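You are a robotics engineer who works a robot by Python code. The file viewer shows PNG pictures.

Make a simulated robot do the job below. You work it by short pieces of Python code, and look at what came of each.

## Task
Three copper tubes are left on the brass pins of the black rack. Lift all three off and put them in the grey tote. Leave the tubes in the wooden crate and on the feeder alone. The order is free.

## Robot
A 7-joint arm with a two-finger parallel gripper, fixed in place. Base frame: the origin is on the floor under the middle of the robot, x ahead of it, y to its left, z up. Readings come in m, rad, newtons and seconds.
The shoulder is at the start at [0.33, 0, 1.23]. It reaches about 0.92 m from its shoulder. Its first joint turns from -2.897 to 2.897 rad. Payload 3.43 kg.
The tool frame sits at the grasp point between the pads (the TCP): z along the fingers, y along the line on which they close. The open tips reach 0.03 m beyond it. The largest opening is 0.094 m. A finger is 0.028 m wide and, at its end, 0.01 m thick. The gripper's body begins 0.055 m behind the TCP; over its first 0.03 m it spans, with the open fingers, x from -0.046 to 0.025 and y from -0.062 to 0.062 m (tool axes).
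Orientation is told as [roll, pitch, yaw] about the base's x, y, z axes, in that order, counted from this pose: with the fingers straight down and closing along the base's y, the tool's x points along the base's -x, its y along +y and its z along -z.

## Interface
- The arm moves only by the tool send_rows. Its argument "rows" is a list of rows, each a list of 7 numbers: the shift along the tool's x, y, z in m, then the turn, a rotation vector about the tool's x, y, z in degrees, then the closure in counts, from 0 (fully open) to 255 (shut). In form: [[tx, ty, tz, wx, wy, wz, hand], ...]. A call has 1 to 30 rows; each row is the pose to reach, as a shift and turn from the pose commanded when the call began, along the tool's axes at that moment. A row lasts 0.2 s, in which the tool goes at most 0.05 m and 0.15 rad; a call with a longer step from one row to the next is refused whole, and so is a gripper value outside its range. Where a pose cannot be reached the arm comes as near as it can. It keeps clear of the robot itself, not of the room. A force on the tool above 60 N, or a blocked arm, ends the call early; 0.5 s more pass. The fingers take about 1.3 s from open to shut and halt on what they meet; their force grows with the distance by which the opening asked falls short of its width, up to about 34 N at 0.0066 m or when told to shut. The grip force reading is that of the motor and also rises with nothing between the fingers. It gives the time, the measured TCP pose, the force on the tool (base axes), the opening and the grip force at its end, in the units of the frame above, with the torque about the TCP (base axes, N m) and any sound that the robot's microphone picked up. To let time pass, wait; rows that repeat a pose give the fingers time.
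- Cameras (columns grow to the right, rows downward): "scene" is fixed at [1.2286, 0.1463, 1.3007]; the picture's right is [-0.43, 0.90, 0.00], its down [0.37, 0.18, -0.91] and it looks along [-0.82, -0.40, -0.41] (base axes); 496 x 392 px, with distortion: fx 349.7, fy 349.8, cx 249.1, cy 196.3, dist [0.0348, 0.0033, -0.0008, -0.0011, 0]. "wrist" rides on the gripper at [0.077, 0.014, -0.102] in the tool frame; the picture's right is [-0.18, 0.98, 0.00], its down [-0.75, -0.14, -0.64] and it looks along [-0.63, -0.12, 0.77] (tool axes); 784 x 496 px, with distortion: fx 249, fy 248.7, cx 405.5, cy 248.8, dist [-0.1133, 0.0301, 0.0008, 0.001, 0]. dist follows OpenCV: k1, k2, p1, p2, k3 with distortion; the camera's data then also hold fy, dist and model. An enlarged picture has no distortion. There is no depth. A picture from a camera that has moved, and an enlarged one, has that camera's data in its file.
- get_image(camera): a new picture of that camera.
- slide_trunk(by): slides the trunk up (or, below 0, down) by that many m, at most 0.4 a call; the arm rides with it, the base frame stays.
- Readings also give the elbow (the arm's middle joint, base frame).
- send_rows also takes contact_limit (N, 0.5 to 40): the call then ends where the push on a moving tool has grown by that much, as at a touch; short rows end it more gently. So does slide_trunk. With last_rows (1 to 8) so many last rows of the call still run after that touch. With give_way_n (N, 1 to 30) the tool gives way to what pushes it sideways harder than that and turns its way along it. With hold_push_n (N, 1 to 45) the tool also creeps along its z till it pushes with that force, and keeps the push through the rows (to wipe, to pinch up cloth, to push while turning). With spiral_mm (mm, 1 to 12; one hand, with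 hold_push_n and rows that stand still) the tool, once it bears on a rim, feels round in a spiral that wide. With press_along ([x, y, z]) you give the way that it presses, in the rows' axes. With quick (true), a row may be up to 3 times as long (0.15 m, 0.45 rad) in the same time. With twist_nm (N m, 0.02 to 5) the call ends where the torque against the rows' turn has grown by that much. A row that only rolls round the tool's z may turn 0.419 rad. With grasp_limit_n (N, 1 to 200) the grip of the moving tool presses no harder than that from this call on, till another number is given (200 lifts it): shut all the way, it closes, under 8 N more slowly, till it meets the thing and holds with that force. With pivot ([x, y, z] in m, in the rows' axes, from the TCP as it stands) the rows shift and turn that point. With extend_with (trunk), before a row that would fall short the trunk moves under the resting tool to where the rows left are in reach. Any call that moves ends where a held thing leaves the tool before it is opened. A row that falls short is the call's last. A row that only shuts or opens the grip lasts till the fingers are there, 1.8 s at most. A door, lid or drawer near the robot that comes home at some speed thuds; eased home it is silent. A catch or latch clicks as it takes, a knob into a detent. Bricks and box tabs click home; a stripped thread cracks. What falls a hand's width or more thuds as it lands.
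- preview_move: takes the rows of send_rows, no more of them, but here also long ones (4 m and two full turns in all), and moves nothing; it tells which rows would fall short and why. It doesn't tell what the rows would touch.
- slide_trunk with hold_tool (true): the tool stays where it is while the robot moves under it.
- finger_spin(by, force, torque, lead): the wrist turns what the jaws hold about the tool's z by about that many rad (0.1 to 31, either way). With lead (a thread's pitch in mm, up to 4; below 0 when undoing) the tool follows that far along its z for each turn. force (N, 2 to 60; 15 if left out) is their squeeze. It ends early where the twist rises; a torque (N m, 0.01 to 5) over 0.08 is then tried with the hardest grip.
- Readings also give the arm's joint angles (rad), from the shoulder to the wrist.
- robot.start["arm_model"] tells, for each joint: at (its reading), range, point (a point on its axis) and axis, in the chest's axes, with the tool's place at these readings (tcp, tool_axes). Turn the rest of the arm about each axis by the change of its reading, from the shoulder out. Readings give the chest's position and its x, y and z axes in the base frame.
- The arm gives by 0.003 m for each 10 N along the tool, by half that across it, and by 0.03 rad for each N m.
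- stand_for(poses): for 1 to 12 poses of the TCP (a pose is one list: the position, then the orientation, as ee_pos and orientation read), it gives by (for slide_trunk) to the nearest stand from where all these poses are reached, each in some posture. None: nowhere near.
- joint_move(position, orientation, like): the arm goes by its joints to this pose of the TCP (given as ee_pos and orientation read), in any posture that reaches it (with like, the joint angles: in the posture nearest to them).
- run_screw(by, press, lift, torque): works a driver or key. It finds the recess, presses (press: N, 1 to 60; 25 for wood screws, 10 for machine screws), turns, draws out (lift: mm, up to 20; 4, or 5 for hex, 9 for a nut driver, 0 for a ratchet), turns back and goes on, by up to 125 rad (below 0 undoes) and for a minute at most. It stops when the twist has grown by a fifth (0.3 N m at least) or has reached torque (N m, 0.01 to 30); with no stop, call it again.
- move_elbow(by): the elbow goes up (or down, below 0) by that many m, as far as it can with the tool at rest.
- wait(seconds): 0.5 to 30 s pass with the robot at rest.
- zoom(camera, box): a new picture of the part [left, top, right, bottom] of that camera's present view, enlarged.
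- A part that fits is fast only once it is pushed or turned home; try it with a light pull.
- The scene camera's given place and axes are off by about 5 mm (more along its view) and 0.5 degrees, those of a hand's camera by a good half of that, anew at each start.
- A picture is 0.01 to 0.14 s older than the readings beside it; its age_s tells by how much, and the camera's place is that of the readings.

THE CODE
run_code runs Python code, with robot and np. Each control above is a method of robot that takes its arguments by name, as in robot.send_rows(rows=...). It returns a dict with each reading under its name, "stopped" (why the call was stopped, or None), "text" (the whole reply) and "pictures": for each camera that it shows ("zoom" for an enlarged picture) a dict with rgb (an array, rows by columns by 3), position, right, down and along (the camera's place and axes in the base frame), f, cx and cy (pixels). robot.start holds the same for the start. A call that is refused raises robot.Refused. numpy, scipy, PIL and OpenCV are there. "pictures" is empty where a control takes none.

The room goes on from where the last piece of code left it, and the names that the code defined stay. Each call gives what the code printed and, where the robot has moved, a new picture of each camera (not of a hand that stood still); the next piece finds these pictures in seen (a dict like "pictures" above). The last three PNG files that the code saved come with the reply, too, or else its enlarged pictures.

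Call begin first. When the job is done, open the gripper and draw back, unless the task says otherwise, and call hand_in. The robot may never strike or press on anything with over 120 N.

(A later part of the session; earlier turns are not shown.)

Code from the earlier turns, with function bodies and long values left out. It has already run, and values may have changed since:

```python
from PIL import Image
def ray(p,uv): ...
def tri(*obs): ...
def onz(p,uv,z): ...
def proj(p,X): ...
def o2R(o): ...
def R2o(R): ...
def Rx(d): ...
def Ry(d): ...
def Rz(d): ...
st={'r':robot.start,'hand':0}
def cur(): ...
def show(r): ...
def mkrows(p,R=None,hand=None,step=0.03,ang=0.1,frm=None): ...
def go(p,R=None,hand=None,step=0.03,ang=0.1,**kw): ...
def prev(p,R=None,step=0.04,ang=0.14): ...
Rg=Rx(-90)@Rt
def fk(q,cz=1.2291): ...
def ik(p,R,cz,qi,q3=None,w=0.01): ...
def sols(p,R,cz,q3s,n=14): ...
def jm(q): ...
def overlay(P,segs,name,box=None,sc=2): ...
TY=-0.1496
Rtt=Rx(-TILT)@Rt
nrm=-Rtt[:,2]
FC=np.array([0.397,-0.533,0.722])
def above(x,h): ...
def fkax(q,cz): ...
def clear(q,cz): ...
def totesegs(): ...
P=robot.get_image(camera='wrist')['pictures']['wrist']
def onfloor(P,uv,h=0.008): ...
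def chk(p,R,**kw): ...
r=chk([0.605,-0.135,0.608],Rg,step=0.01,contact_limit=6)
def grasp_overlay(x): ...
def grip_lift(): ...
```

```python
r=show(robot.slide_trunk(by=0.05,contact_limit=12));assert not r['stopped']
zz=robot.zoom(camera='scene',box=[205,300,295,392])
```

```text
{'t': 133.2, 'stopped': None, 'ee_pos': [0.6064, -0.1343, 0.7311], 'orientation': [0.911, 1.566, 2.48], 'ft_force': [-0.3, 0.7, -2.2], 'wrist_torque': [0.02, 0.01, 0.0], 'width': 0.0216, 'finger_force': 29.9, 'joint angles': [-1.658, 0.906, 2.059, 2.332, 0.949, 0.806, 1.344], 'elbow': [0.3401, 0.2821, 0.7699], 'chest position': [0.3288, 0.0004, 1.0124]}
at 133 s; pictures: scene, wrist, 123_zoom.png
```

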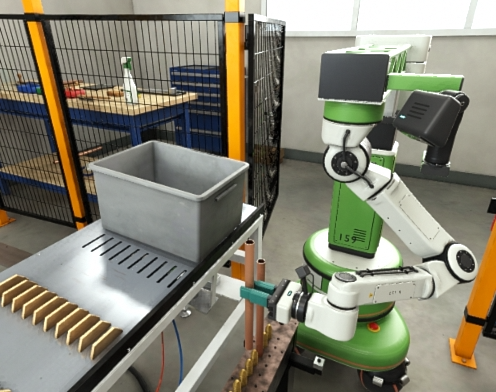

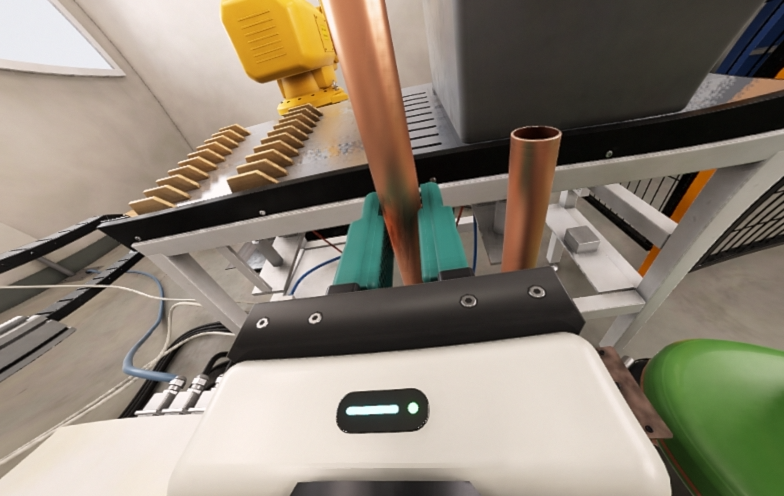

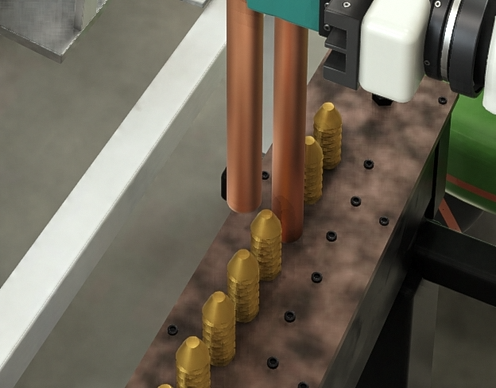

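```python
def carry(x):
    r=show(robot.slide_trunk(by=1.365-st['r']['chest position'][2]));assert not r['stopped']
    r=chk([0.677,-0.134,1.095],Rg,step=0.02)
    ZT=robot.zoom(camera='scene',box=[130,40,330,270])['pictures']['zoom']
    p,R=cur();c=p+R@[0,0,0.0148]
    overlay(ZT,[(c+R@[0.163,0,-0.02],c+R@[0.163,0,0.02]),(c+R@[-0.167,0,-0.02],c+R@[-0.167,0,0.02]),(c+R@[-0.167,0,0],c+R@[0.163,0,0])],'o.png',[150,0,400,388],2)
    r=chk([0.63,-0.38,1.13],Rtt,step=0.025,ang=0.07)
    r=chk(above(x,0.33),Rtt,step=0.025)
    r=show(robot.move_elbow(by=1.43-r['elbow'][2]))
    r=chk(above(x,0.245),Rtt,step=0.015,contact_limit=6)
    assert r['width']>0.018
    q,e=ik(above(x,0.027),Rtt,r['chest position'][2],np.array(r['joint angles']),r['joint angles'][2]);print('clearance at floor',clear(q,r['chest position'][2]))
carry(0.402)
```

```text
{'t': 138.0, 'stopped': None, 'ee_pos': [0.6055, -0.1351, 1.0837], 'orientation': [0.859, 1.565, 2.43], 'ft_force': [-0.1, -1.0, -2.8], 'wrist_torque': [0.0, -0.02, -0.01], 'width': 0.0216, 'finger_force': 30.2, 'joint angles': [-1.656, 0.909, 2.058, 2.335, 0.948, 0.803, 1.34], 'elbow': [0.3394, 0.2852, 1.1222], 'chest position': [0.3302, 0.0007, 1.3626]}
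every row is in reach
{'t': 139.2, 'stopped': None, 'ee_pos': [0.6766, -0.1333, 1.0955], 'orientation': [3.042, 1.567, -1.674], 'ft_force': [0.1, 0.7, -1.6], 'wrist_torque': [0.01, 0.01, 0.02], 'width': 0.0216, 'finger_force': 30.4, 'joint angles': [-1.457, 0.859, 1.827, 2.168, 0.902, 0.867, 1.297], 'elbow': [0.399, 0.2681, 1.1133], 'chest position': [0.3302, 0.0007, 1.3626]}
every row is in reach
{'t': 144.1, 'stopped': None, 'ee_pos': [0.631, -0.3812, 1.1308], 'orientation': [-0.004, 0.093, 1.573], 'ft_force': [-0.1, -0.1, -0.9], 'wrist_torque': [-0.08, 0.01, -0.02], 'width': 0.0216, 'finger_force': 29.5, 'joint angles': [-0.026, 1.607, 1.691, 2.112, 1.651, 1.368, -0.524], 'elbow': [0.7009, -0.0252, 1.3752], 'chest position': [0.3304, 0.0007, 1.3625]}
every row is in reach
{'t': 146.8, 'stopped': None, 'ee_pos': [0.3999, -0.5014, 1.0488], 'orientation': [-0.003, 0.095, 1.573], 'ft_force': [-0.5, -0.3, -1.7], 'wrist_torque': [-0.05, 0.01, 0.03], 'width': 0.0216, 'finger_force': 30.0, 'joint angles': [0.56, 1.447, 1.806, 1.993, 1.866, 1.363, -1.031], 'elbow': [0.6203, -0.2277, 1.3106], 'chest position': [0.3302, 0.0004, 1.3626]}
{'t': 148.2, 'stopped': None, 'ee_pos': [0.3999, -0.5013, 1.0492], 'orientation': [-0.001, 0.097, 1.573], 'ft_force': [0.4, -0.7, -2.2], 'wrist_torque': [-0.08, -0.03, -0.01], 'width': 0.0216, 'finger_force': 30.6, 'joint angles': [0.679, 1.787, 2.093, 2.004, 1.684, 0.967, -1.114], 'elbow': [0.5935, -0.2573, 1.4237], 'chest position': [0.3294, -0.001, 1.361]}
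every row is in reach
{'t': 152.2, 'stopped': None, 'ee_pos': [0.4019, -0.5081, 0.9665], 'orientation': [0.0, 0.091, 1.566], 'ft_force': [-0.3, -0.7, -2.2], 'wrist_torque': [-0.03, 0.03, 0.0], 'width': 0.0216, 'finger_force': 30.4, 'joint angles': [0.724, 1.623, 2.197, 1.871, 1.824, 0.916, -1.112], 'elbow': [0.5889, -0.2708, 1.3584], 'chest position': [0.3294, -0.0011, 1.3612]}
clearance at floor (array([0.183, 0.097, 0.075, 0.267]), array([ 0.336, -0.436,  0.946]), array([ 0.506, -0.267,  1.172]))
at 152 s; pictures: scene, wrist, o.png
```

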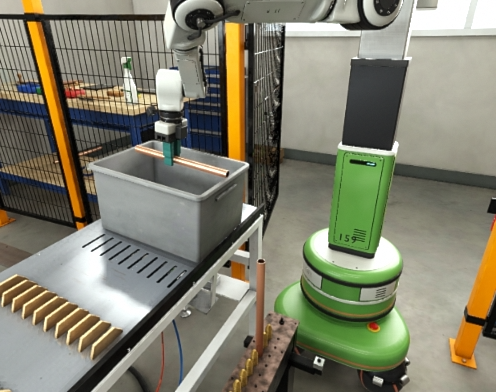

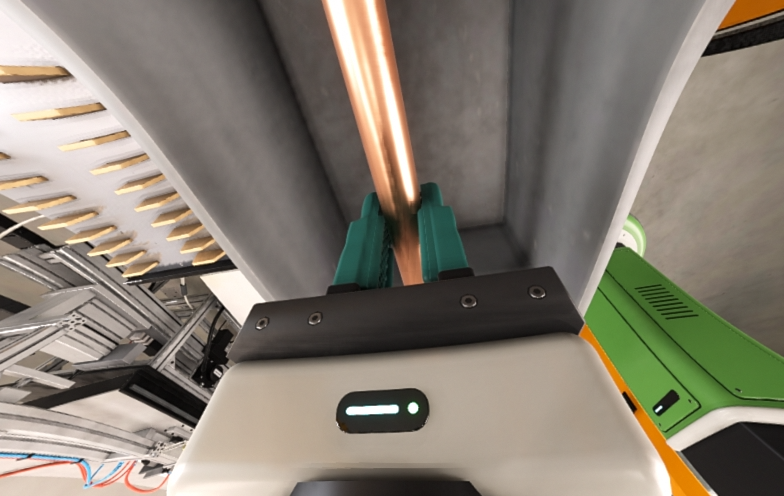

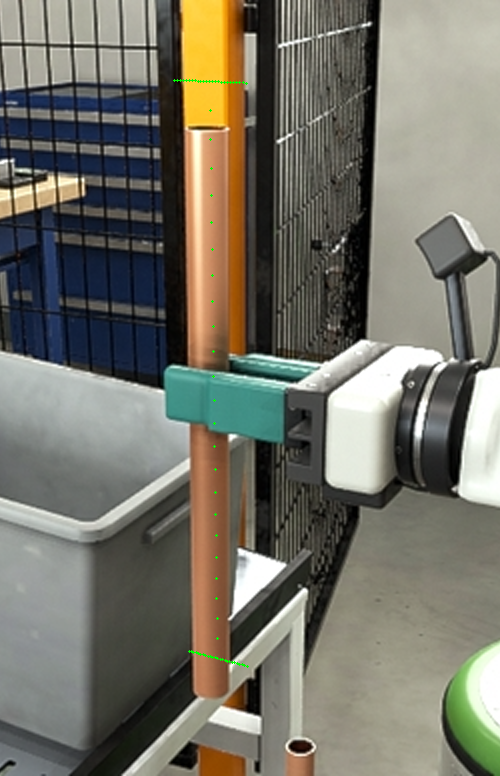

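```python
ZS=robot.zoom(camera='scene',box=[110,120,250,210])['pictures']['zoom']
p,R=cur();c=p+R@[0,0,0.0148]
overlay(ZS,[(c+R@[s_,0,-0.02],c+R@[s_,0,0.02]) for s_ in (0.14,-0.19)],'o.png',None,2)
sh=0.025
def above2(x,h,sh): return above(x,h)+Rtt[:,0]*sh
r=chk(above2(0.402,0.245,sh),Rtt,step=0.01,contact_limit=5)
ZS2=robot.zoom(camera='scene',box=[110,120,250,210])['pictures']['zoom']
p,R=cur();c=p+R@[0,0,0.0148]
overlay(ZS2,[(c+R@[s_,0,-0.02],c+R@[s_,0,0.02]) for s_ in (0.14,-0.19)],'o2.png',None,2)
```

```text
every row is in reach
{'t': 153.8, 'stopped': None, 'ee_pos': [0.4028, -0.5354, 0.9676], 'orientation': [0.0, 0.091, 1.566], 'ft_force': [0.5, 0.6, -2.0], 'wrist_torque': [-0.07, -0.01, -0.01], 'width': 0.0216, 'finger_force': 30.1, 'joint angles': [0.778, 1.59, 2.185, 1.754, 1.772, 0.915, -1.04], 'elbow': [0.574, -0.2829, 1.359], 'chest position': [0.3303, -0.0, 1.3731]}
at 154 s; pictures: scene, wrist, o.png, o2.png
```

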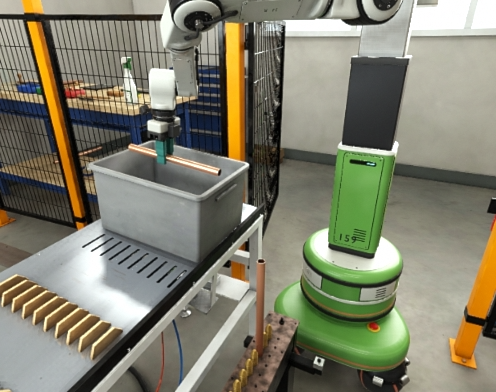

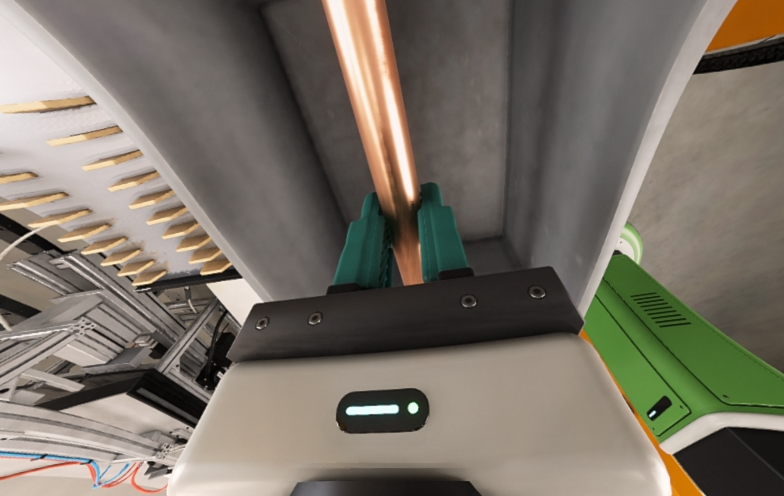

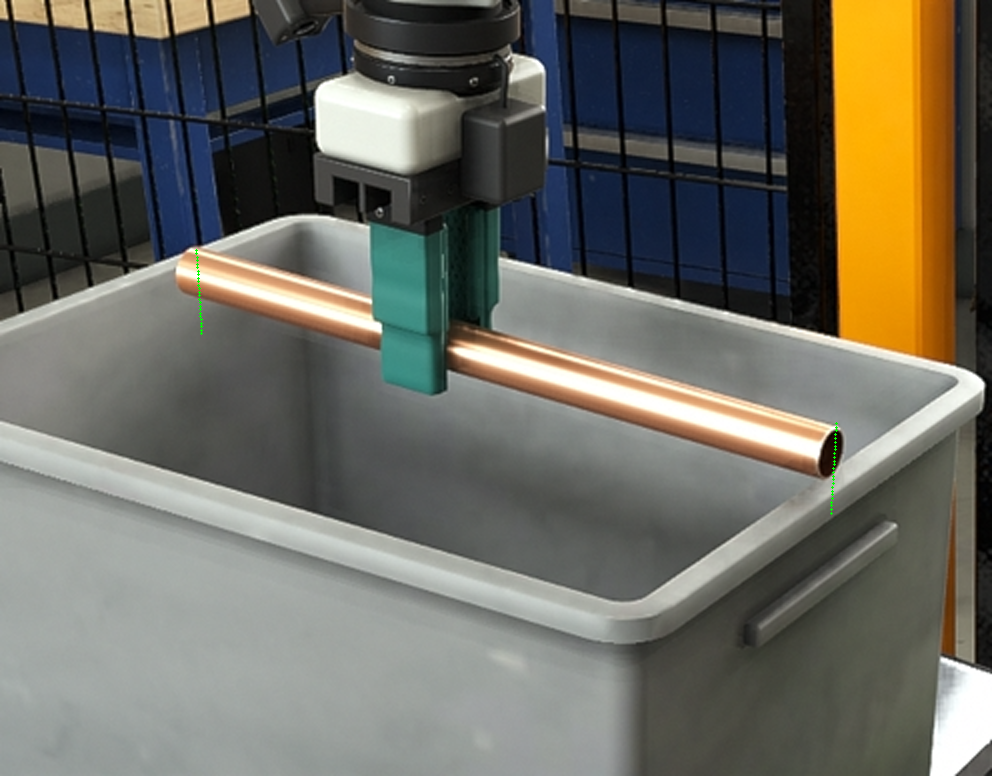

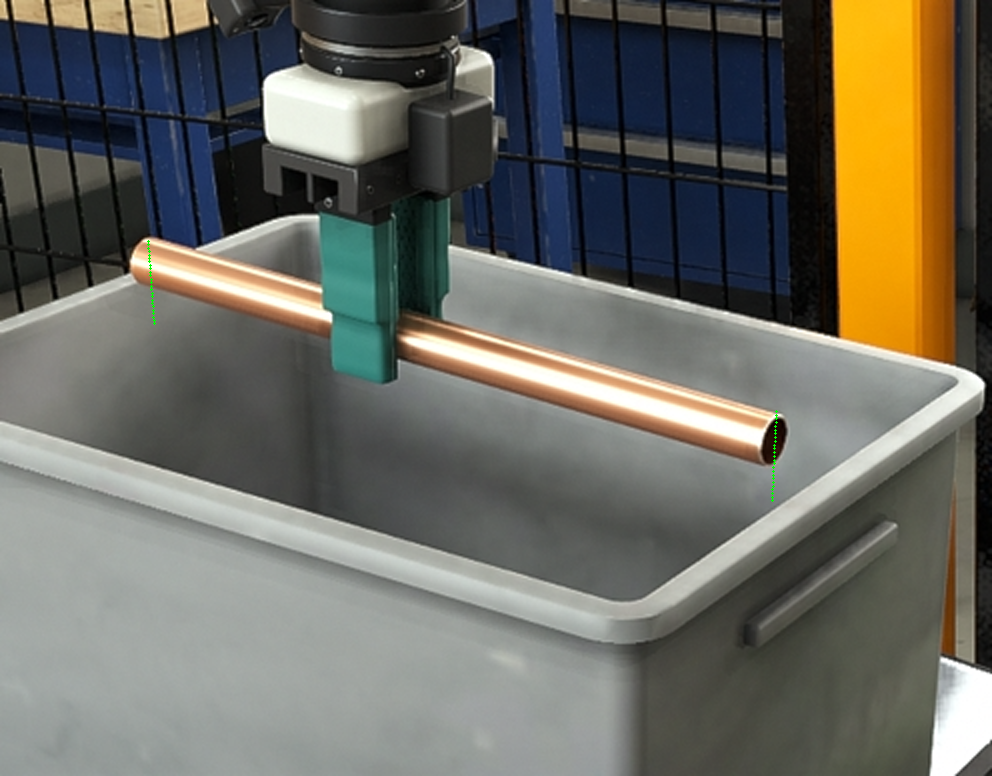

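```python
r=chk(above2(0.403,0.07,sh),Rtt,step=0.01,contact_limit=5)
print(clear(np.array(r['joint angles']),r['chest position'][2]))
```

```text
every row is in reach
{'t': 161.2, 'stopped': None, 'ee_pos': [0.402, -0.5536, 0.7929], 'orientation': [-0.001, 0.094, 1.572], 'ft_force': [0.3, -0.2, -1.7], 'wrist_torque': [-0.08, -0.02, -0.03], 'width': 0.0216, 'finger_force': 30.0, 'joint angles': [0.935, 1.196, 2.229, 1.223, 1.866, 0.787, -0.859], 'elbow': [0.5029, -0.2887, 1.2132], 'chest position': [0.3303, -0.0, 1.3729]}
(array([0.23 , 0.114, 0.097, 0.307]), array([ 0.336, -0.457,  0.991]), array([ 0.506, -0.288,  1.216]))
at 161 s; pictures: scene, wrist
```

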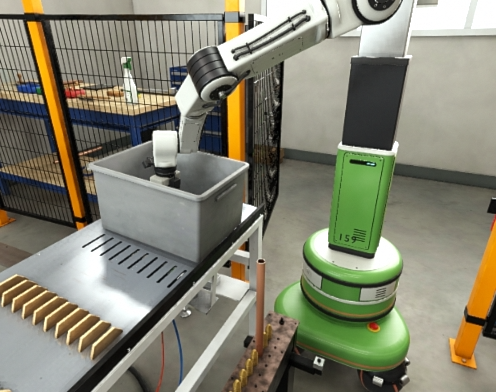

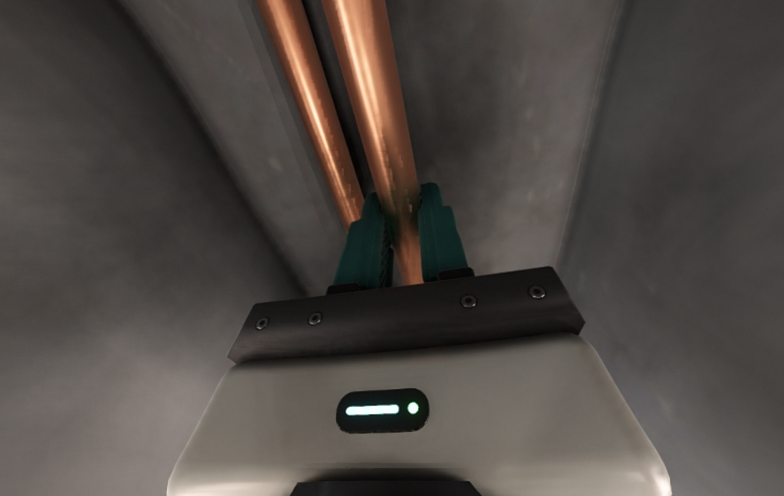

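```python
P=seen['wrist'];a=onfloor(P,(279,2));b=onfloor(P,(349,205));print(a,b)
assert min(a[0],b[0])>0.44
def touch(x,sh):
    r=go(above2(x,0.018,sh),Rtt,step=0.002,contact_limit=3)
    p,R=cur();h=(p-FC)@nrm;print('h',h);return h
def release(x,sh):
    r=show(robot.send_rows(rows=[[0,0,-0.0007,0,0,0,255]]))
    r=show(robot.send_rows(rows=[[0,0,0,0,0,0,180]]*5));st['hand']=180
    if 'sound' in r['text'] or 'hear' in r['text']: print(r['text'])
    r=go(above2(x,0.08,sh),Rtt,step=0.008,contact_limit=6)
h=touch(0.404,sh)
if h<0.033: release(0.404,sh)
```

```text
[ 0.4449 -0.6706  0.743 ] [ 0.4461 -0.5519  0.7318]
{'t': 166.6, 'stopped': "stopped in row 25: the force on the tool changed by as much as was asked; the commanded pose now lies on the row's line, as far along as the tool got", 'ee_pos': [0.4046, -0.5562, 0.7512], 'orientation': [-0.001, 0.094, 1.572], 'ft_force': [0.3, -0.2, -1.6], 'wrist_torque': [-0.05, 0.01, -0.01], 'width': 0.0216, 'finger_force': 30.5, 'joint angles': [1.014, 1.094, 2.206, 1.011, 1.808, 0.737, -0.738], 'elbow': [0.4719, -0.2898, 1.1858], 'chest position': [0.3303, -0.0, 1.3728]}
t: 166.6
ee_pos: [0.4046, -0.5562, 0.7512]
orientation: [-0.001, 0.094, 1.572]
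ft_force: [0.3, -0.2, -1.6]
wrist_torque: [-0.05, 0.01, -0.01]
width: 0.0216
finger_force: 30.5
joint angles: [1.014, 1.094, 2.206, 1.011, 1.808, 0.737, -0.738]
elbow: [0.4719, -0.2898, 1.1858]
joints allow a turn about the tool's z of: [3.665, -2.443]
trunk travel left (down, up): [-0.568, 0.042]
chest position: [0.3303, -0.0, 1.3728]
chest axes: [[1.0, 0.0, -0.0001], [0.0, 1.0, 0.0001], [0.0001, -0.0001, 1.0]]
stopped in row 25: the force on the tool changed by as much as was asked; the commanded pose now lies on the row's line, as far along as the tool got
h 0.02688709649742041
{'t': 166.9, 'stopped': None, 'ee_pos': [0.4044, -0.5562, 0.7511], 'orientation': [-0.001, 0.094, 1.572], 'ft_force': [0.3, -0.3, -1.4], 'wrist_torque': [-0.08, -0.02, 0.02], 'width': 0.0216, 'finger_force': 30.0, 'joint angles': [1.014, 1.094, 2.206, 1.011, 1.808, 0.737, -0.738], 'elbow': [0.4719, -0.2898, 1.1858], 'chest position': [0.3303, -0.0, 1.3729]}
{'t': 168.5, 'stopped': None, 'ee_pos': [0.4041, -0.5543, 0.7517], 'orientation': [-0.001, 0.094, 1.572], 'ft_force': [1.2, 0.1, 0.4], 'wrist_torque': [-0.01, -0.02, 0.01], 'width': 0.0276, 'finger_force': 0.1, 'joint angles': [1.012, 1.096, 2.208, 1.018, 1.812, 0.738, -0.744], 'elbow': [0.4739, -0.2885, 1.1841], 'chest position': [0.3303, -0.0, 1.3729]}
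{'t': 171.0, 'stopped': None, 'ee_pos': [0.4052, -0.551, 0.8049], 'orientation': [-0.001, 0.094, 1.572], 'ft_force': [0.1, 0.0, -0.4], 'wrist_torque': [0.02, 0.01, 0.0], 'width': 0.0276, 'finger_force': 0.1, 'joint angles': [0.908, 1.216, 2.222, 1.271, 1.881, 0.806, -0.871], 'elbow': [0.5165, -0.2856, 1.2235], 'chest position': [0.3303, 0.0001, 1.3729]}
at 171 s; pictures: scene, wrist
```

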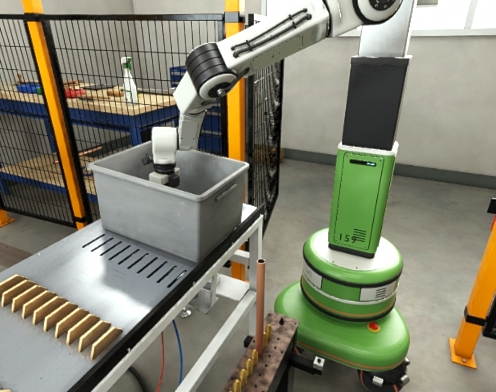

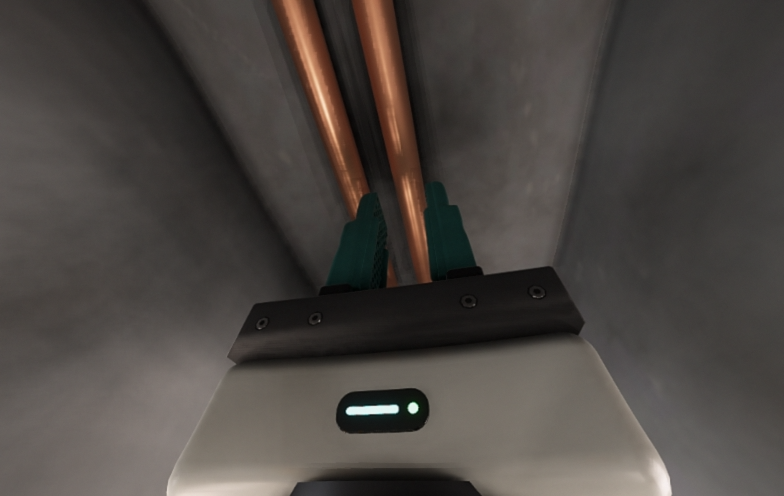

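```python
r=chk(above2(0.404,0.37,sh),Rtt,step=0.025)
P=robot.get_image(camera='wrist')['pictures']['wrist'];Image.fromarray(P['rgb']).save('w.png');PT2=P
r=chk([0.63,-0.38,1.13],Rtt,hand=105)
r=chk([0.63,-0.06,1.0],Rg)
qn=np.array(r['joint angles'])
for cz_ in (0.96,1.0,1.04):
    for y in (-0.08,-0.135):
        for q3 in (2.1,2.3,2.45):
            q,e=ik(np.array([0.535,y,0.608]),Rg,cz_,qn,q3);print(cz_,y,np.round(q,2),round(e,4),fk(q,cz_)[2][3])
```

```text
every row is in reach
{'t': 173.9, 'stopped': None, 'ee_pos': [0.4046, -0.5225, 1.0919], 'orientation': [0.007, 0.101, 1.574], 'ft_force': [-0.2, -0.6, 0.1], 'wrist_torque': [-0.03, -0.02, 0.0], 'width': 0.0276, 'finger_force': 0.0, 'joint angles': [0.641, 1.763, 1.944, 1.96, 1.616, 1.094, -1.026], 'elbow': [0.603, -0.2467, 1.423], 'chest position': [0.33, -0.0016, 1.365]}
every row is in reach
{'t': 176.1, 'stopped': None, 'ee_pos': [0.6302, -0.3797, 1.1316], 'orientation': [0.001, 0.091, 1.571], 'ft_force': [0.4, -0.5, -0.7], 'wrist_torque': [0.03, -0.01, -0.04], 'width': 0.0556, 'finger_force': 0.0, 'joint angles': [0.037, 1.897, 1.906, 2.117, 1.496, 1.042, -0.522], 'elbow': [0.6843, -0.0492, 1.4725], 'chest position': [0.3303, 0.0004, 1.3646]}
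every row is in reach
{'t': 180.5, 'stopped': None, 'ee_pos': [0.6298, -0.0591, 0.9995], 'orientation': [-1.81, 1.567, -0.24], 'ft_force': [0.4, -0.2, 0.0], 'wrist_torque': [-0.02, -0.02, -0.02], 'width': 0.0556, 'finger_force': 0.1, 'joint angles': [-1.67, 0.88, 2.033, 1.958, 0.766, 1.084, 1.663], 'elbow': [0.3372, 0.2775, 1.1162], 'chest position': [0.3295, 0.0001, 1.365]}
0.96 -0.08 [-1.97  0.91  2.27  2.23  0.9   1.06  1.61] 0.0062 [0.2471 0.2692 0.7147]
0.96 -0.08 [-2.13  0.82  2.3   2.24  1.01  1.18  1.52] 0.0 [0.2191 0.2321 0.6893]
0.96 -0.08 [-2.63  0.55  2.45  2.26  1.21  1.59  1.34] 0.0 [0.1923 0.1047 0.6294]
0.96 -0.135 [-1.65  1.02  2.32  2.25  0.74  0.71  1.77] 0.0077 [0.3332 0.3053 0.745 ]
0.96 -0.135 [-1.64  1.04  2.35  2.25  0.71  0.68  1.81] 0.0015 [0.3359 0.3084 0.7495]
0.96 -0.135 [-2.24  0.7   2.45  2.3   1.21  1.17  1.41] 0.0 [0.2146 0.185  0.657 ]
1.0 -0.08 [-1.97  0.86  2.3   2.1   0.91  1.11  1.69] 0.0073 [0.2529 0.2568 0.74  ]
1.0 -0.08 [-1.96  0.88  2.33  2.11  0.9   1.08  1.72] 0.0009 [0.2523 0.2613 0.7447]
1.0 -0.08 [-2.55  0.57  2.45  2.14  1.22  1.55  1.46] 0.0 [0.1971 0.1184 0.6721]
1.0 -0.135 [-1.66  0.95  2.36  2.12  0.75  0.78  1.84] 0.0086 [0.3295 0.2888 0.7632]
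1.0 -0.135 [-1.65  0.97  2.38  2.13  0.72  0.75  1.87] 0.0026 [0.3314 0.2921 0.7673]
1.0 -0.135 [-2.13  0.72  2.45  2.18  1.14  1.11  1.55] 0.0 [0.2319 0.2023 0.702 ]
1.04 -0.08 [-1.96  0.8   2.33  1.97  0.92  1.16  1.77] 0.0082 [0.2599 0.2416 0.7641]
1.04 -0.08 [-1.96  0.82  2.35  1.98  0.91  1.13  1.8 ] 0.0017 [0.2587 0.2462 0.7685]
1.04 -0.08 [-2.49  0.56  2.45  2.01  1.22  1.53  1.58] 0.0 [0.2068 0.1257 0.711 ]
1.04 -0.135 [-1.67  0.88  2.38  1.99  0.76  0.86  1.91] 0.0094 [0.3278 0.2702 0.7823]
1.04 -0.135 [-1.67  0.89  2.4   2.    0.74  0.83  1.94] 0.0033 [0.3289 0.2738 0.7862]
1.04 -0.135 [-2.03  0.72  2.45  2.04  1.07  1.07  1.7 ] 0.0 [0.2516 0.2107 0.742 ]
at 180 s; pictures: scene, wrist, w.png
```

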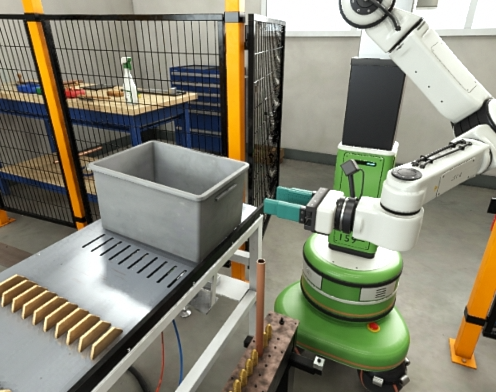

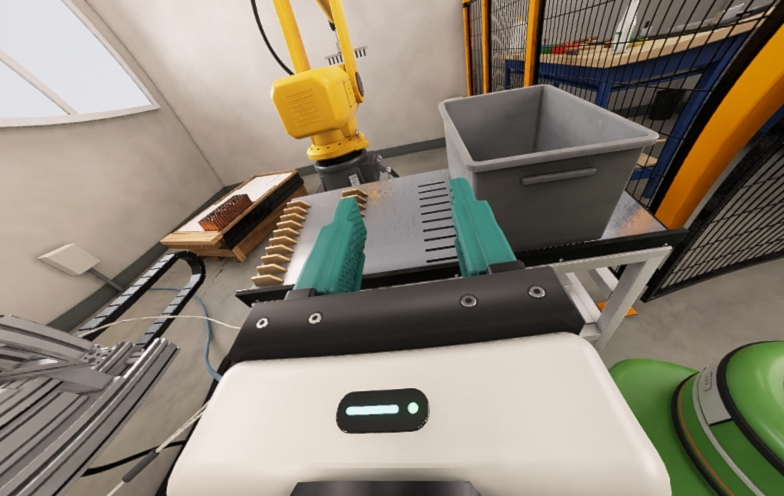

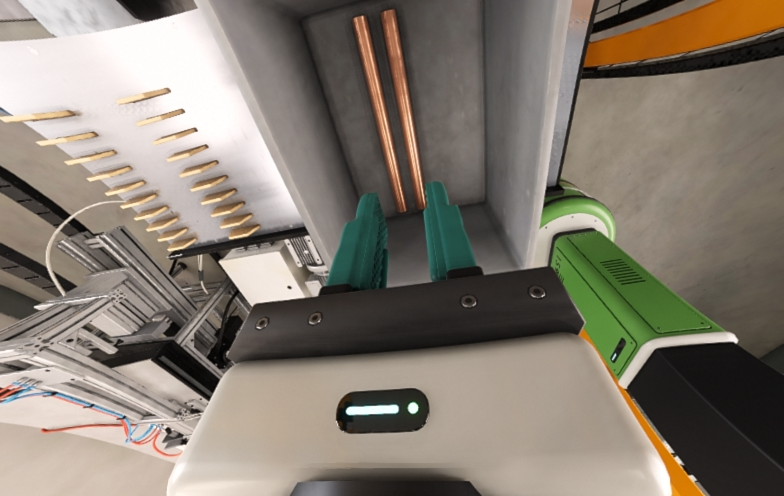

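```python
print([onfloor(PT2,uv) for uv in [(360,17),(403,211),(389,12),(421,208)]])
Rg3=Rz(-20)@Rg
T3=np.array([0.535,TY,0.608]);zd=Rg3[:,2]
pre=T3-zd*0.07
r=chk([pre[0],pre[1],1.0],Rg3,step=0.015)
r=show(robot.slide_trunk(by=-0.30));assert not r['stopped']
r=show(robot.slide_trunk(by=0.608-r['ee_pos'][2],contact_limit=10));assert not r['stopped']
r=chk(T3-zd*0.0148,Rg3,step=0.01,contact_limit=6)
P=robot.get_image(camera='wrist')['pictures']['wrist'];p,R=cur();w=st['r']['width']
segs=[(T3+R[:,1]*d+[0,0,-0.05],T3+R[:,1]*d+[0,0,0.16]) for d in(-0.0108,0.0108)]
for s_ in(-1,1):
    segs.append((p+R@[0.014,s_*w/2,0.03],p+R@[-0.014,s_*w/2,0.03]))
    segs.append((p+R@[0.014,s_*w/2,0.03],p+R@[0.014,s_*w/2,-0.03]))
overlay(P,segs,'o.png',[290,100,530,310],4)
print('tube in tool',R.T@(T3-p))
```

```text
[array([ 0.4445, -0.6942,  0.7453]), array([ 0.4442, -0.362 ,  0.7139]), array([ 0.4022, -0.6917,  0.745 ]), array([ 0.405 , -0.3623,  0.7139])]
every row is in reach
{'t': 182.2, 'stopped': None, 'ee_pos': [0.5592, -0.0849, 0.9994], 'orientation': [-0.348, 1.569, 0.874], 'ft_force': [0.4, 0.3, 0.0], 'wrist_torque': [0.01, -0.01, -0.02], 'width': 0.0556, 'finger_force': 0.1, 'joint angles': [-1.564, 0.925, 2.093, 2.004, 0.768, 1.257, 1.686], 'elbow': [0.362, 0.2855, 1.1261], 'chest position': [0.3296, 0.0001, 1.365]}
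{'t': 186.4, 'stopped': None, 'ee_pos': [0.5588, -0.0848, 0.7011], 'orientation': [-0.398, 1.568, 0.824], 'ft_force': [-0.4, -0.2, 0.8], 'wrist_torque': [0.0, 0.04, -0.03], 'width': 0.0556, 'finger_force': 0.0, 'joint angles': [-1.571, 0.916, 2.091, 2.0, 0.777, 1.265, 1.681], 'elbow': [0.3627, 0.2832, 0.825], 'chest position': [0.3303, 0.0001, 1.0662]}
{'t': 192.7, 'stopped': None, 'ee_pos': [0.559, -0.0842, 0.607], 'orientation': [-0.473, 1.569, 0.749], 'ft_force': [0.0, 0.2, 0.2], 'wrist_torque': [0.05, 0.01, -0.02], 'width': 0.0556, 'finger_force': 0.0, 'joint angles': [-1.573, 0.916, 2.089, 2.004, 0.777, 1.267, 1.677], 'elbow': [0.3594, 0.2853, 0.7343], 'chest position': [0.3294, -0.0002, 0.9722]}
every row is in reach
{'t': 195.3, 'stopped': None, 'ee_pos': [0.5409, -0.1359, 0.608], 'orientation': [-0.489, 1.57, 0.733], 'ft_force': [-0.4, 0.8, 0.0], 'wrist_torque': [-0.04, -0.01, 0.02], 'width': 0.0556, 'finger_force': 0.1, 'joint angles': [-1.545, 0.883, 2.169, 2.094, 0.85, 1.122, 1.637], 'elbow': [0.3669, 0.2724, 0.721], 'chest position': [0.3294, -0.0002, 0.9722]}
tube in tool [0.     0.0009 0.0149]
at 195 s; pictures: scene, wrist, o.png
```

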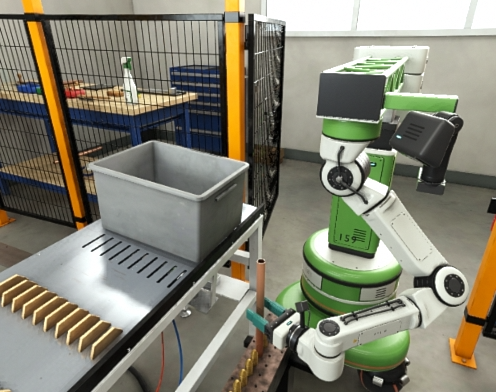

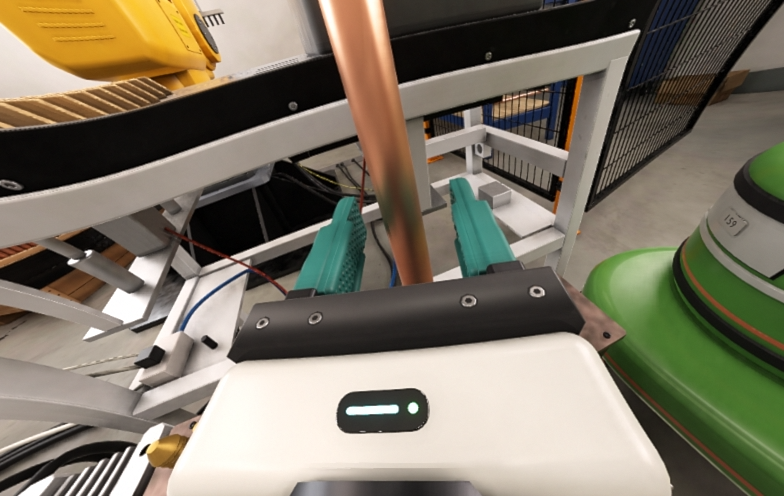

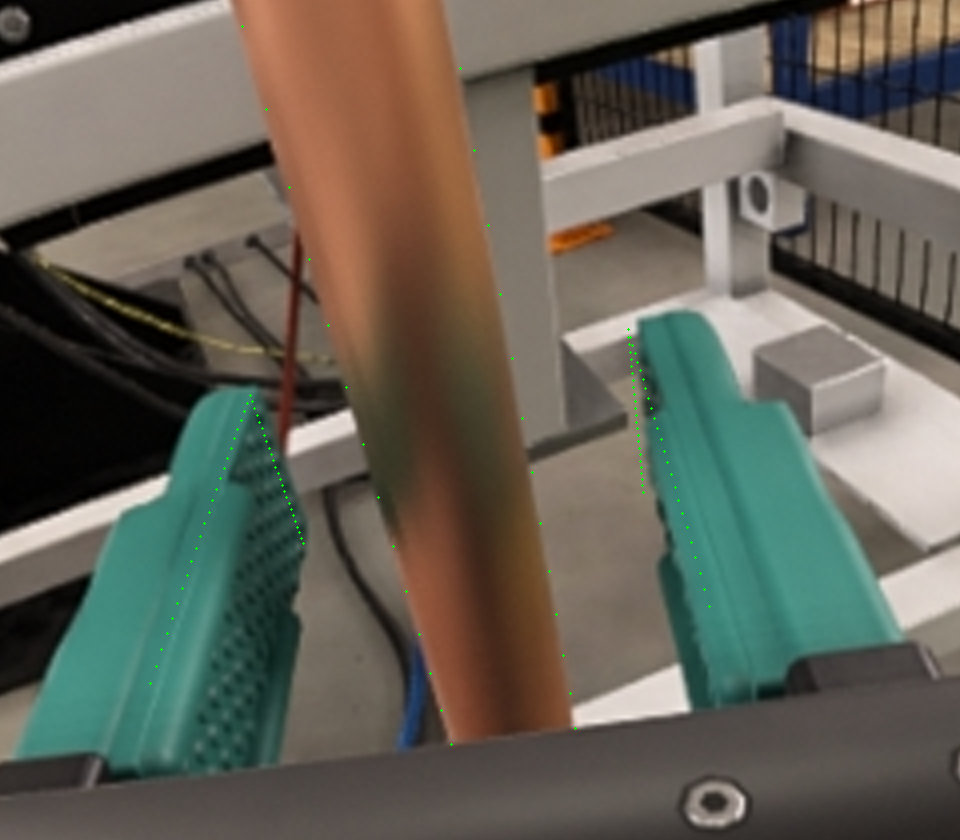

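```python
r=show(robot.send_rows(rows=[[0,0,0,0,0,0,170]]))
r=show(robot.send_rows(rows=[[0,0,0,0,0,0,255]]*4,grasp_limit_n=34));st['hand']=255
assert 0.018<r['width']<0.024
def tubeview(name,box):
    ZT=robot.zoom(camera='scene',box=box)['pictures']['zoom']
    p,R=cur();c=p+R@[0,0,0.0148]
    overlay(ZT,[(c+R@[s_,0,-0.02],c+R@[s_,0,0.02]) for s_ in (0.163,-0.167)],name,None,2)
r=show(robot.slide_trunk(by=0.04,contact_limit=15));assert not r['stopped']
tubeview('o.png',[210,225,330,365])
r=show(robot.slide_trunk(by=0.07,contact_limit=15));assert not r['stopped']
tubeview('o2.png',[210,215,330,365])
```

```text
{'t': 196.5, 'stopped': None, 'ee_pos': [0.5397, -0.1361, 0.6077], 'orientation': [-0.473, 1.567, 0.75], 'ft_force': [-0.4, 0.3, -1.4], 'wrist_torque': [0.02, 0.01, -0.02], 'width': 0.031, 'finger_force': 0.0, 'joint angles': [-1.545, 0.881, 2.169, 2.093, 0.85, 1.124, 1.637], 'elbow': [0.3669, 0.2724, 0.721], 'chest position': [0.3294, -0.0002, 0.9722]}
{'t': 197.7, 'stopped': None, 'ee_pos': [0.5398, -0.1361, 0.6081], 'orientation': [-0.277, 1.568, 0.948], 'ft_force': [1.0, -0.6, 0.0], 'wrist_torque': [0.02, -0.03, -0.03], 'width': 0.0219, 'finger_force': 33.3, 'joint angles': [-1.545, 0.883, 2.168, 2.094, 0.85, 1.124, 1.637], 'elbow': [0.3669, 0.2724, 0.721], 'chest position': [0.3295, -0.0002, 0.9722]}
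{'t': 200.7, 'stopped': None, 'ee_pos': [0.5407, -0.1349, 0.646], 'orientation': [-0.215, 1.569, 1.007], 'ft_force': [-0.4, -0.2, -2.1], 'wrist_torque': [0.04, 0.01, -0.01], 'width': 0.0219, 'finger_force': 34.4, 'joint angles': [-1.55, 0.881, 2.166, 2.1, 0.853, 1.126, 1.628], 'elbow': [0.3681, 0.2739, 0.7601], 'chest position': [0.3283, -0.0001, 1.0097]}
{'t': 205.6, 'stopped': None, 'ee_pos': [0.5409, -0.1369, 0.7175], 'orientation': [-0.119, 1.569, 1.102], 'ft_force': [0.1, 0.9, -2.2], 'wrist_torque': [0.02, 0.0, 0.03], 'width': 0.0219, 'finger_force': 33.4, 'joint angles': [-1.548, 0.883, 2.166, 2.101, 0.853, 1.124, 1.628], 'elbow': [0.3682, 0.2702, 0.8282], 'chest position': [0.3301, 0.0003, 1.0806]}
at 206 s; pictures: scene, wrist, o.png, o2.png
```

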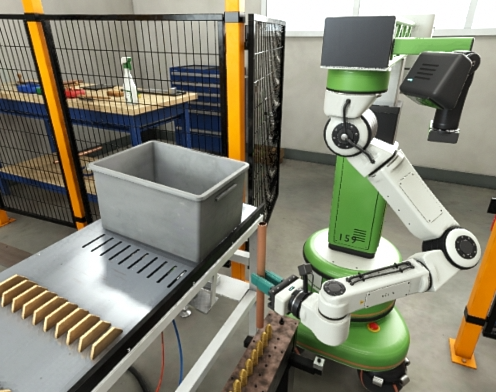

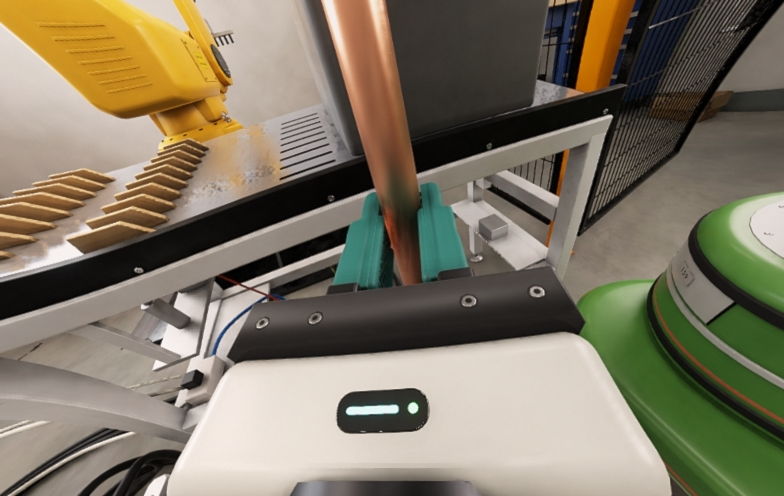

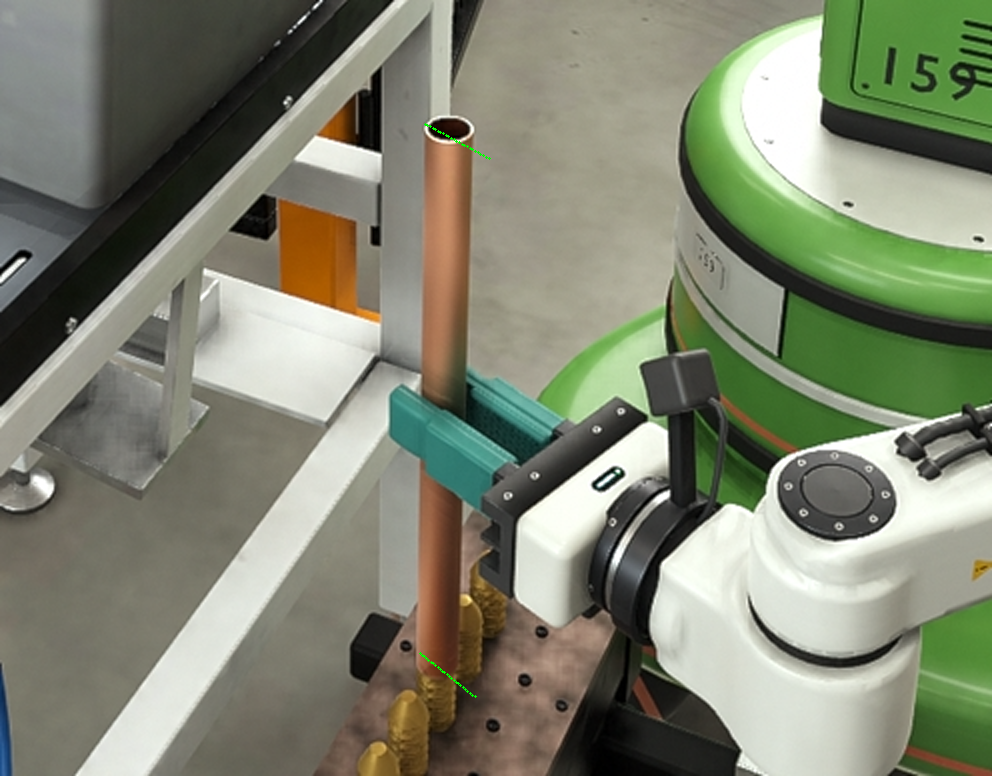

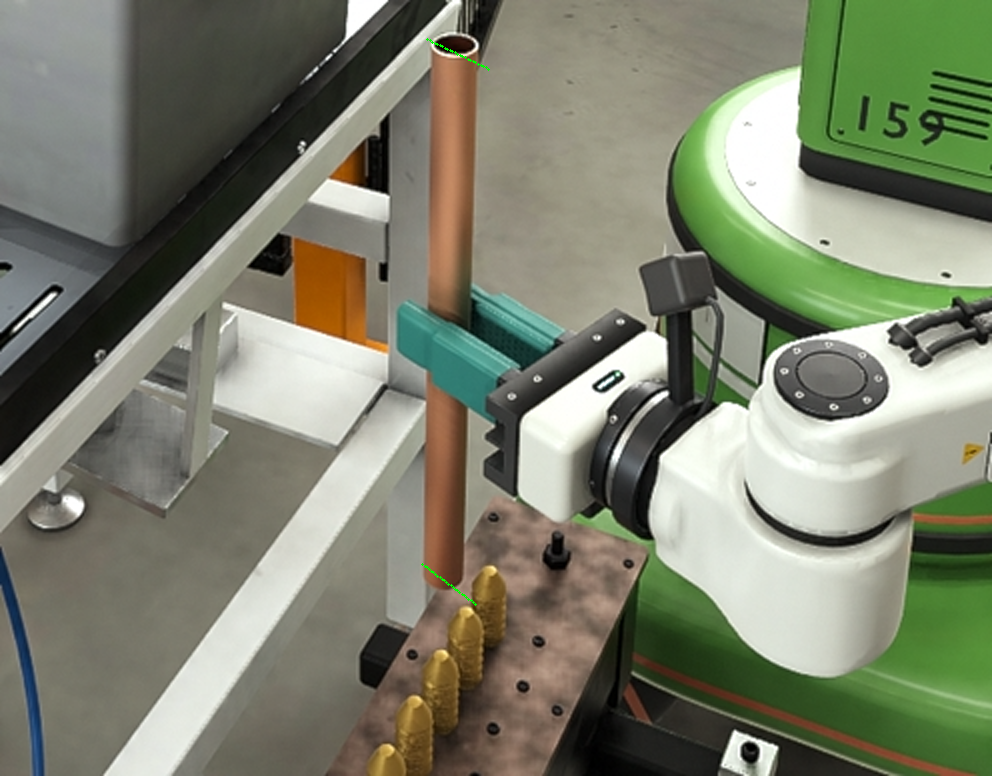

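```python
carry(0.363)
```

```text
{'t': 209.8, 'stopped': None, 'ee_pos': [0.5398, -0.1353, 1.0013], 'orientation': [-0.147, 1.57, 1.075], 'ft_force': [0.3, 0.4, -1.8], 'wrist_torque': [0.04, -0.02, -0.02], 'width': 0.0219, 'finger_force': 33.8, 'joint angles': [-1.55, 0.881, 2.166, 2.101, 0.855, 1.126, 1.627], 'elbow': [0.3667, 0.2717, 1.1112], 'chest position': [0.3294, -0.0001, 1.3632]}
every row is in reach
{'t': 212.0, 'stopped': None, 'ee_pos': [0.6771, -0.1333, 1.0946], 'orientation': [1.21, 1.569, 2.779], 'ft_force': [1.0, -0.5, -2.0], 'wrist_torque': [0.03, 0.0, -0.03], 'width': 0.0219, 'finger_force': 33.9, 'joint angles': [-1.435, 0.897, 1.845, 2.155, 0.86, 0.831, 1.339], 'elbow': [0.4032, 0.2763, 1.1275], 'chest position': [0.3313, -0.0006, 1.3671]}
every row is in reach
{'t': 216.9, 'stopped': None, 'ee_pos': [0.6304, -0.381, 1.1315], 'orientation': [-0.002, 0.094, 1.574], 'ft_force': [-0.1, -1.1, -1.6], 'wrist_torque': [-0.03, 0.02, 0.03], 'width': 0.0219, 'finger_force': 34.0, 'joint angles': [-0.021, 1.639, 1.719, 2.112, 1.639, 1.328, -0.529], 'elbow': [0.6993, -0.0303, 1.3876], 'chest position': [0.331, 0.0008, 1.3668]}
every row is in reach
{'t': 219.9, 'stopped': None, 'ee_pos': [0.3638, -0.5021, 1.05], 'orientation': [0.004, 0.097, 1.567], 'ft_force': [-0.5, -0.3, -2.6], 'wrist_torque': [-0.03, -0.01, 0.05], 'width': 0.0219, 'finger_force': 33.8, 'joint angles': [0.627, 1.459, 1.827, 2.012, 1.871, 1.342, -1.115], 'elbow': [0.6057, -0.2459, 1.3142], 'chest position': [0.331, 0.0007, 1.3669]}
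{'t': 221.2, 'stopped': None, 'ee_pos': [0.3637, -0.5025, 1.0504], 'orientation': [0.003, 0.097, 1.569], 'ft_force': [-0.6, 0.2, -1.7], 'wrist_torque': [0.0, -0.02, -0.02], 'width': 0.0219, 'finger_force': 34.2, 'joint angles': [0.754, 1.798, 2.11, 2.019, 1.695, 0.949, -1.201], 'elbow': [0.5734, -0.2743, 1.4292], 'chest position': [0.3293, 0.0005, 1.3655]}
every row is in reach
{'t': 225.1, 'stopped': None, 'ee_pos': [0.3615, -0.5083, 0.967], 'orientation': [0.004, 0.098, 1.566], 'ft_force': [0.3, 0.8, -1.4], 'wrist_torque': [-0.01, 0.0, 0.01], 'width': 0.0219, 'finger_force': 34.0, 'joint angles': [0.81, 1.641, 2.225, 1.888, 1.84, 0.89, -1.222], 'elbow': [0.5641, -0.29, 1.3657], 'chest position': [0.3294, -0.0003, 1.3642]}
clearance at floor (array([0.187, 0.064, 0.046, 0.269]), array([ 0.305, -0.43 ,  0.945]), array([ 0.486, -0.281,  1.177]))
at 225 s; pictures: scene, wrist, o.png
```

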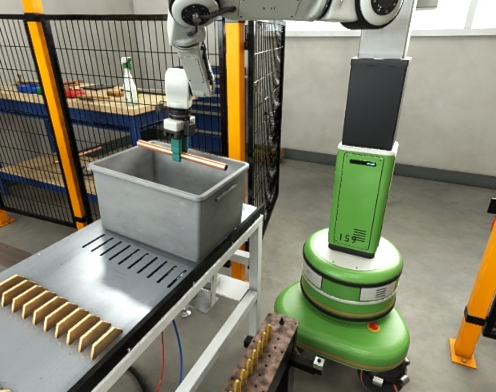

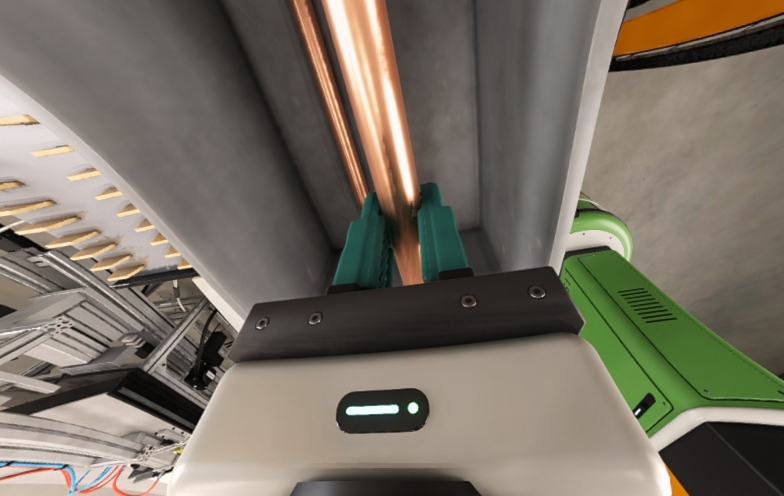

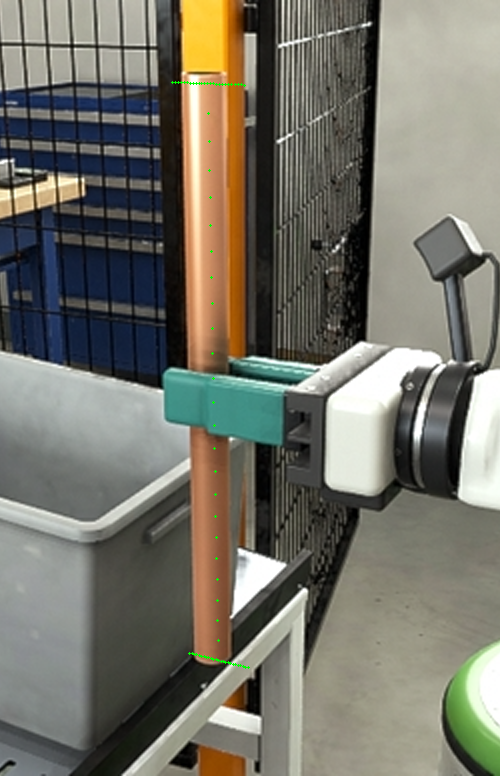

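```python
r=show(robot.move_elbow(by=0.05))
r=chk(above(0.363,0.24)+[0,-0.005,0],Rtt,step=0.005,contact_limit=5)
r=show(robot.slide_trunk(by=-0.11,contact_limit=5));assert not r['stopped']
r=chk(above(0.363,0.07),Rtt,step=0.01,contact_limit=5)
q,e=ik(above(0.363,0.027),Rtt,r['chest position'][2],np.array(r['joint angles']),r['joint angles'][2]);print('clearance at floor',clear(q,r['chest position'][2]))
ZS=robot.zoom(camera='scene',box=[120,100,260,210])['pictures']['zoom']
```

```text
{'t': 226.1, 'stopped': None, 'ee_pos': [0.3628, -0.5096, 0.966], 'orientation': [0.001, 0.099, 1.563], 'ft_force': [0.3, 0.7, -1.3], 'wrist_torque': [-0.01, 0.0, 0.02], 'width': 0.0219, 'finger_force': 34.0, 'joint angles': [0.946, 1.738, 2.431, 1.859, 1.801, 0.668, -1.304], 'elbow': [0.5249, -0.316, 1.4174], 'chest position': [0.3311, 0.0002, 1.384]}
every row is in reach
{'t': 227.0, 'stopped': None, 'ee_pos': [0.3618, -0.5161, 0.961], 'orientation': [-0.005, 0.093, 1.575], 'ft_force': [0.1, -0.8, -1.7], 'wrist_torque': [-0.01, 0.02, -0.05], 'width': 0.0219, 'finger_force': 34.0, 'joint angles': [0.923, 1.7, 2.375, 1.833, 1.787, 0.735, -1.267], 'elbow': [0.534, -0.3129, 1.4025], 'chest position': [0.3296, -0.0008, 1.3794]}
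{'t': 234.5, 'stopped': None, 'ee_pos': [0.3628, -0.5156, 0.851], 'orientation': [-0.005, 0.093, 1.575], 'ft_force': [0.4, 0.3, -1.8], 'wrist_torque': [-0.01, -0.02, 0.02], 'width': 0.0219, 'finger_force': 33.6, 'joint angles': [0.925, 1.695, 2.377, 1.827, 1.791, 0.735, -1.267], 'elbow': [0.5304, -0.3117, 1.2907], 'chest position': [0.3302, -0.0001, 1.2716]}
every row is in reach
{'t': 237.4, 'stopped': None, 'ee_pos': [0.3623, -0.5264, 0.7924], 'orientation': [0.003, 0.091, 1.576], 'ft_force': [-0.2, 0.1, -2.5], 'wrist_torque': [0.01, 0.0, 0.0], 'width': 0.0219, 'finger_force': 34.3, 'joint angles': [0.876, 1.463, 2.271, 1.667, 1.895, 0.852, -1.161], 'elbow': [0.5444, -0.3017, 1.2036], 'chest position': [0.3304, -0.0002, 1.2671]}
clearance at floor (array([0.18 , 0.073, 0.058, 0.254]), array([ 0.319, -0.422,  0.945]), array([ 0.529, -0.296,  1.164]))
at 237 s; pictures: scene, wrist, 191_zoom.png
```

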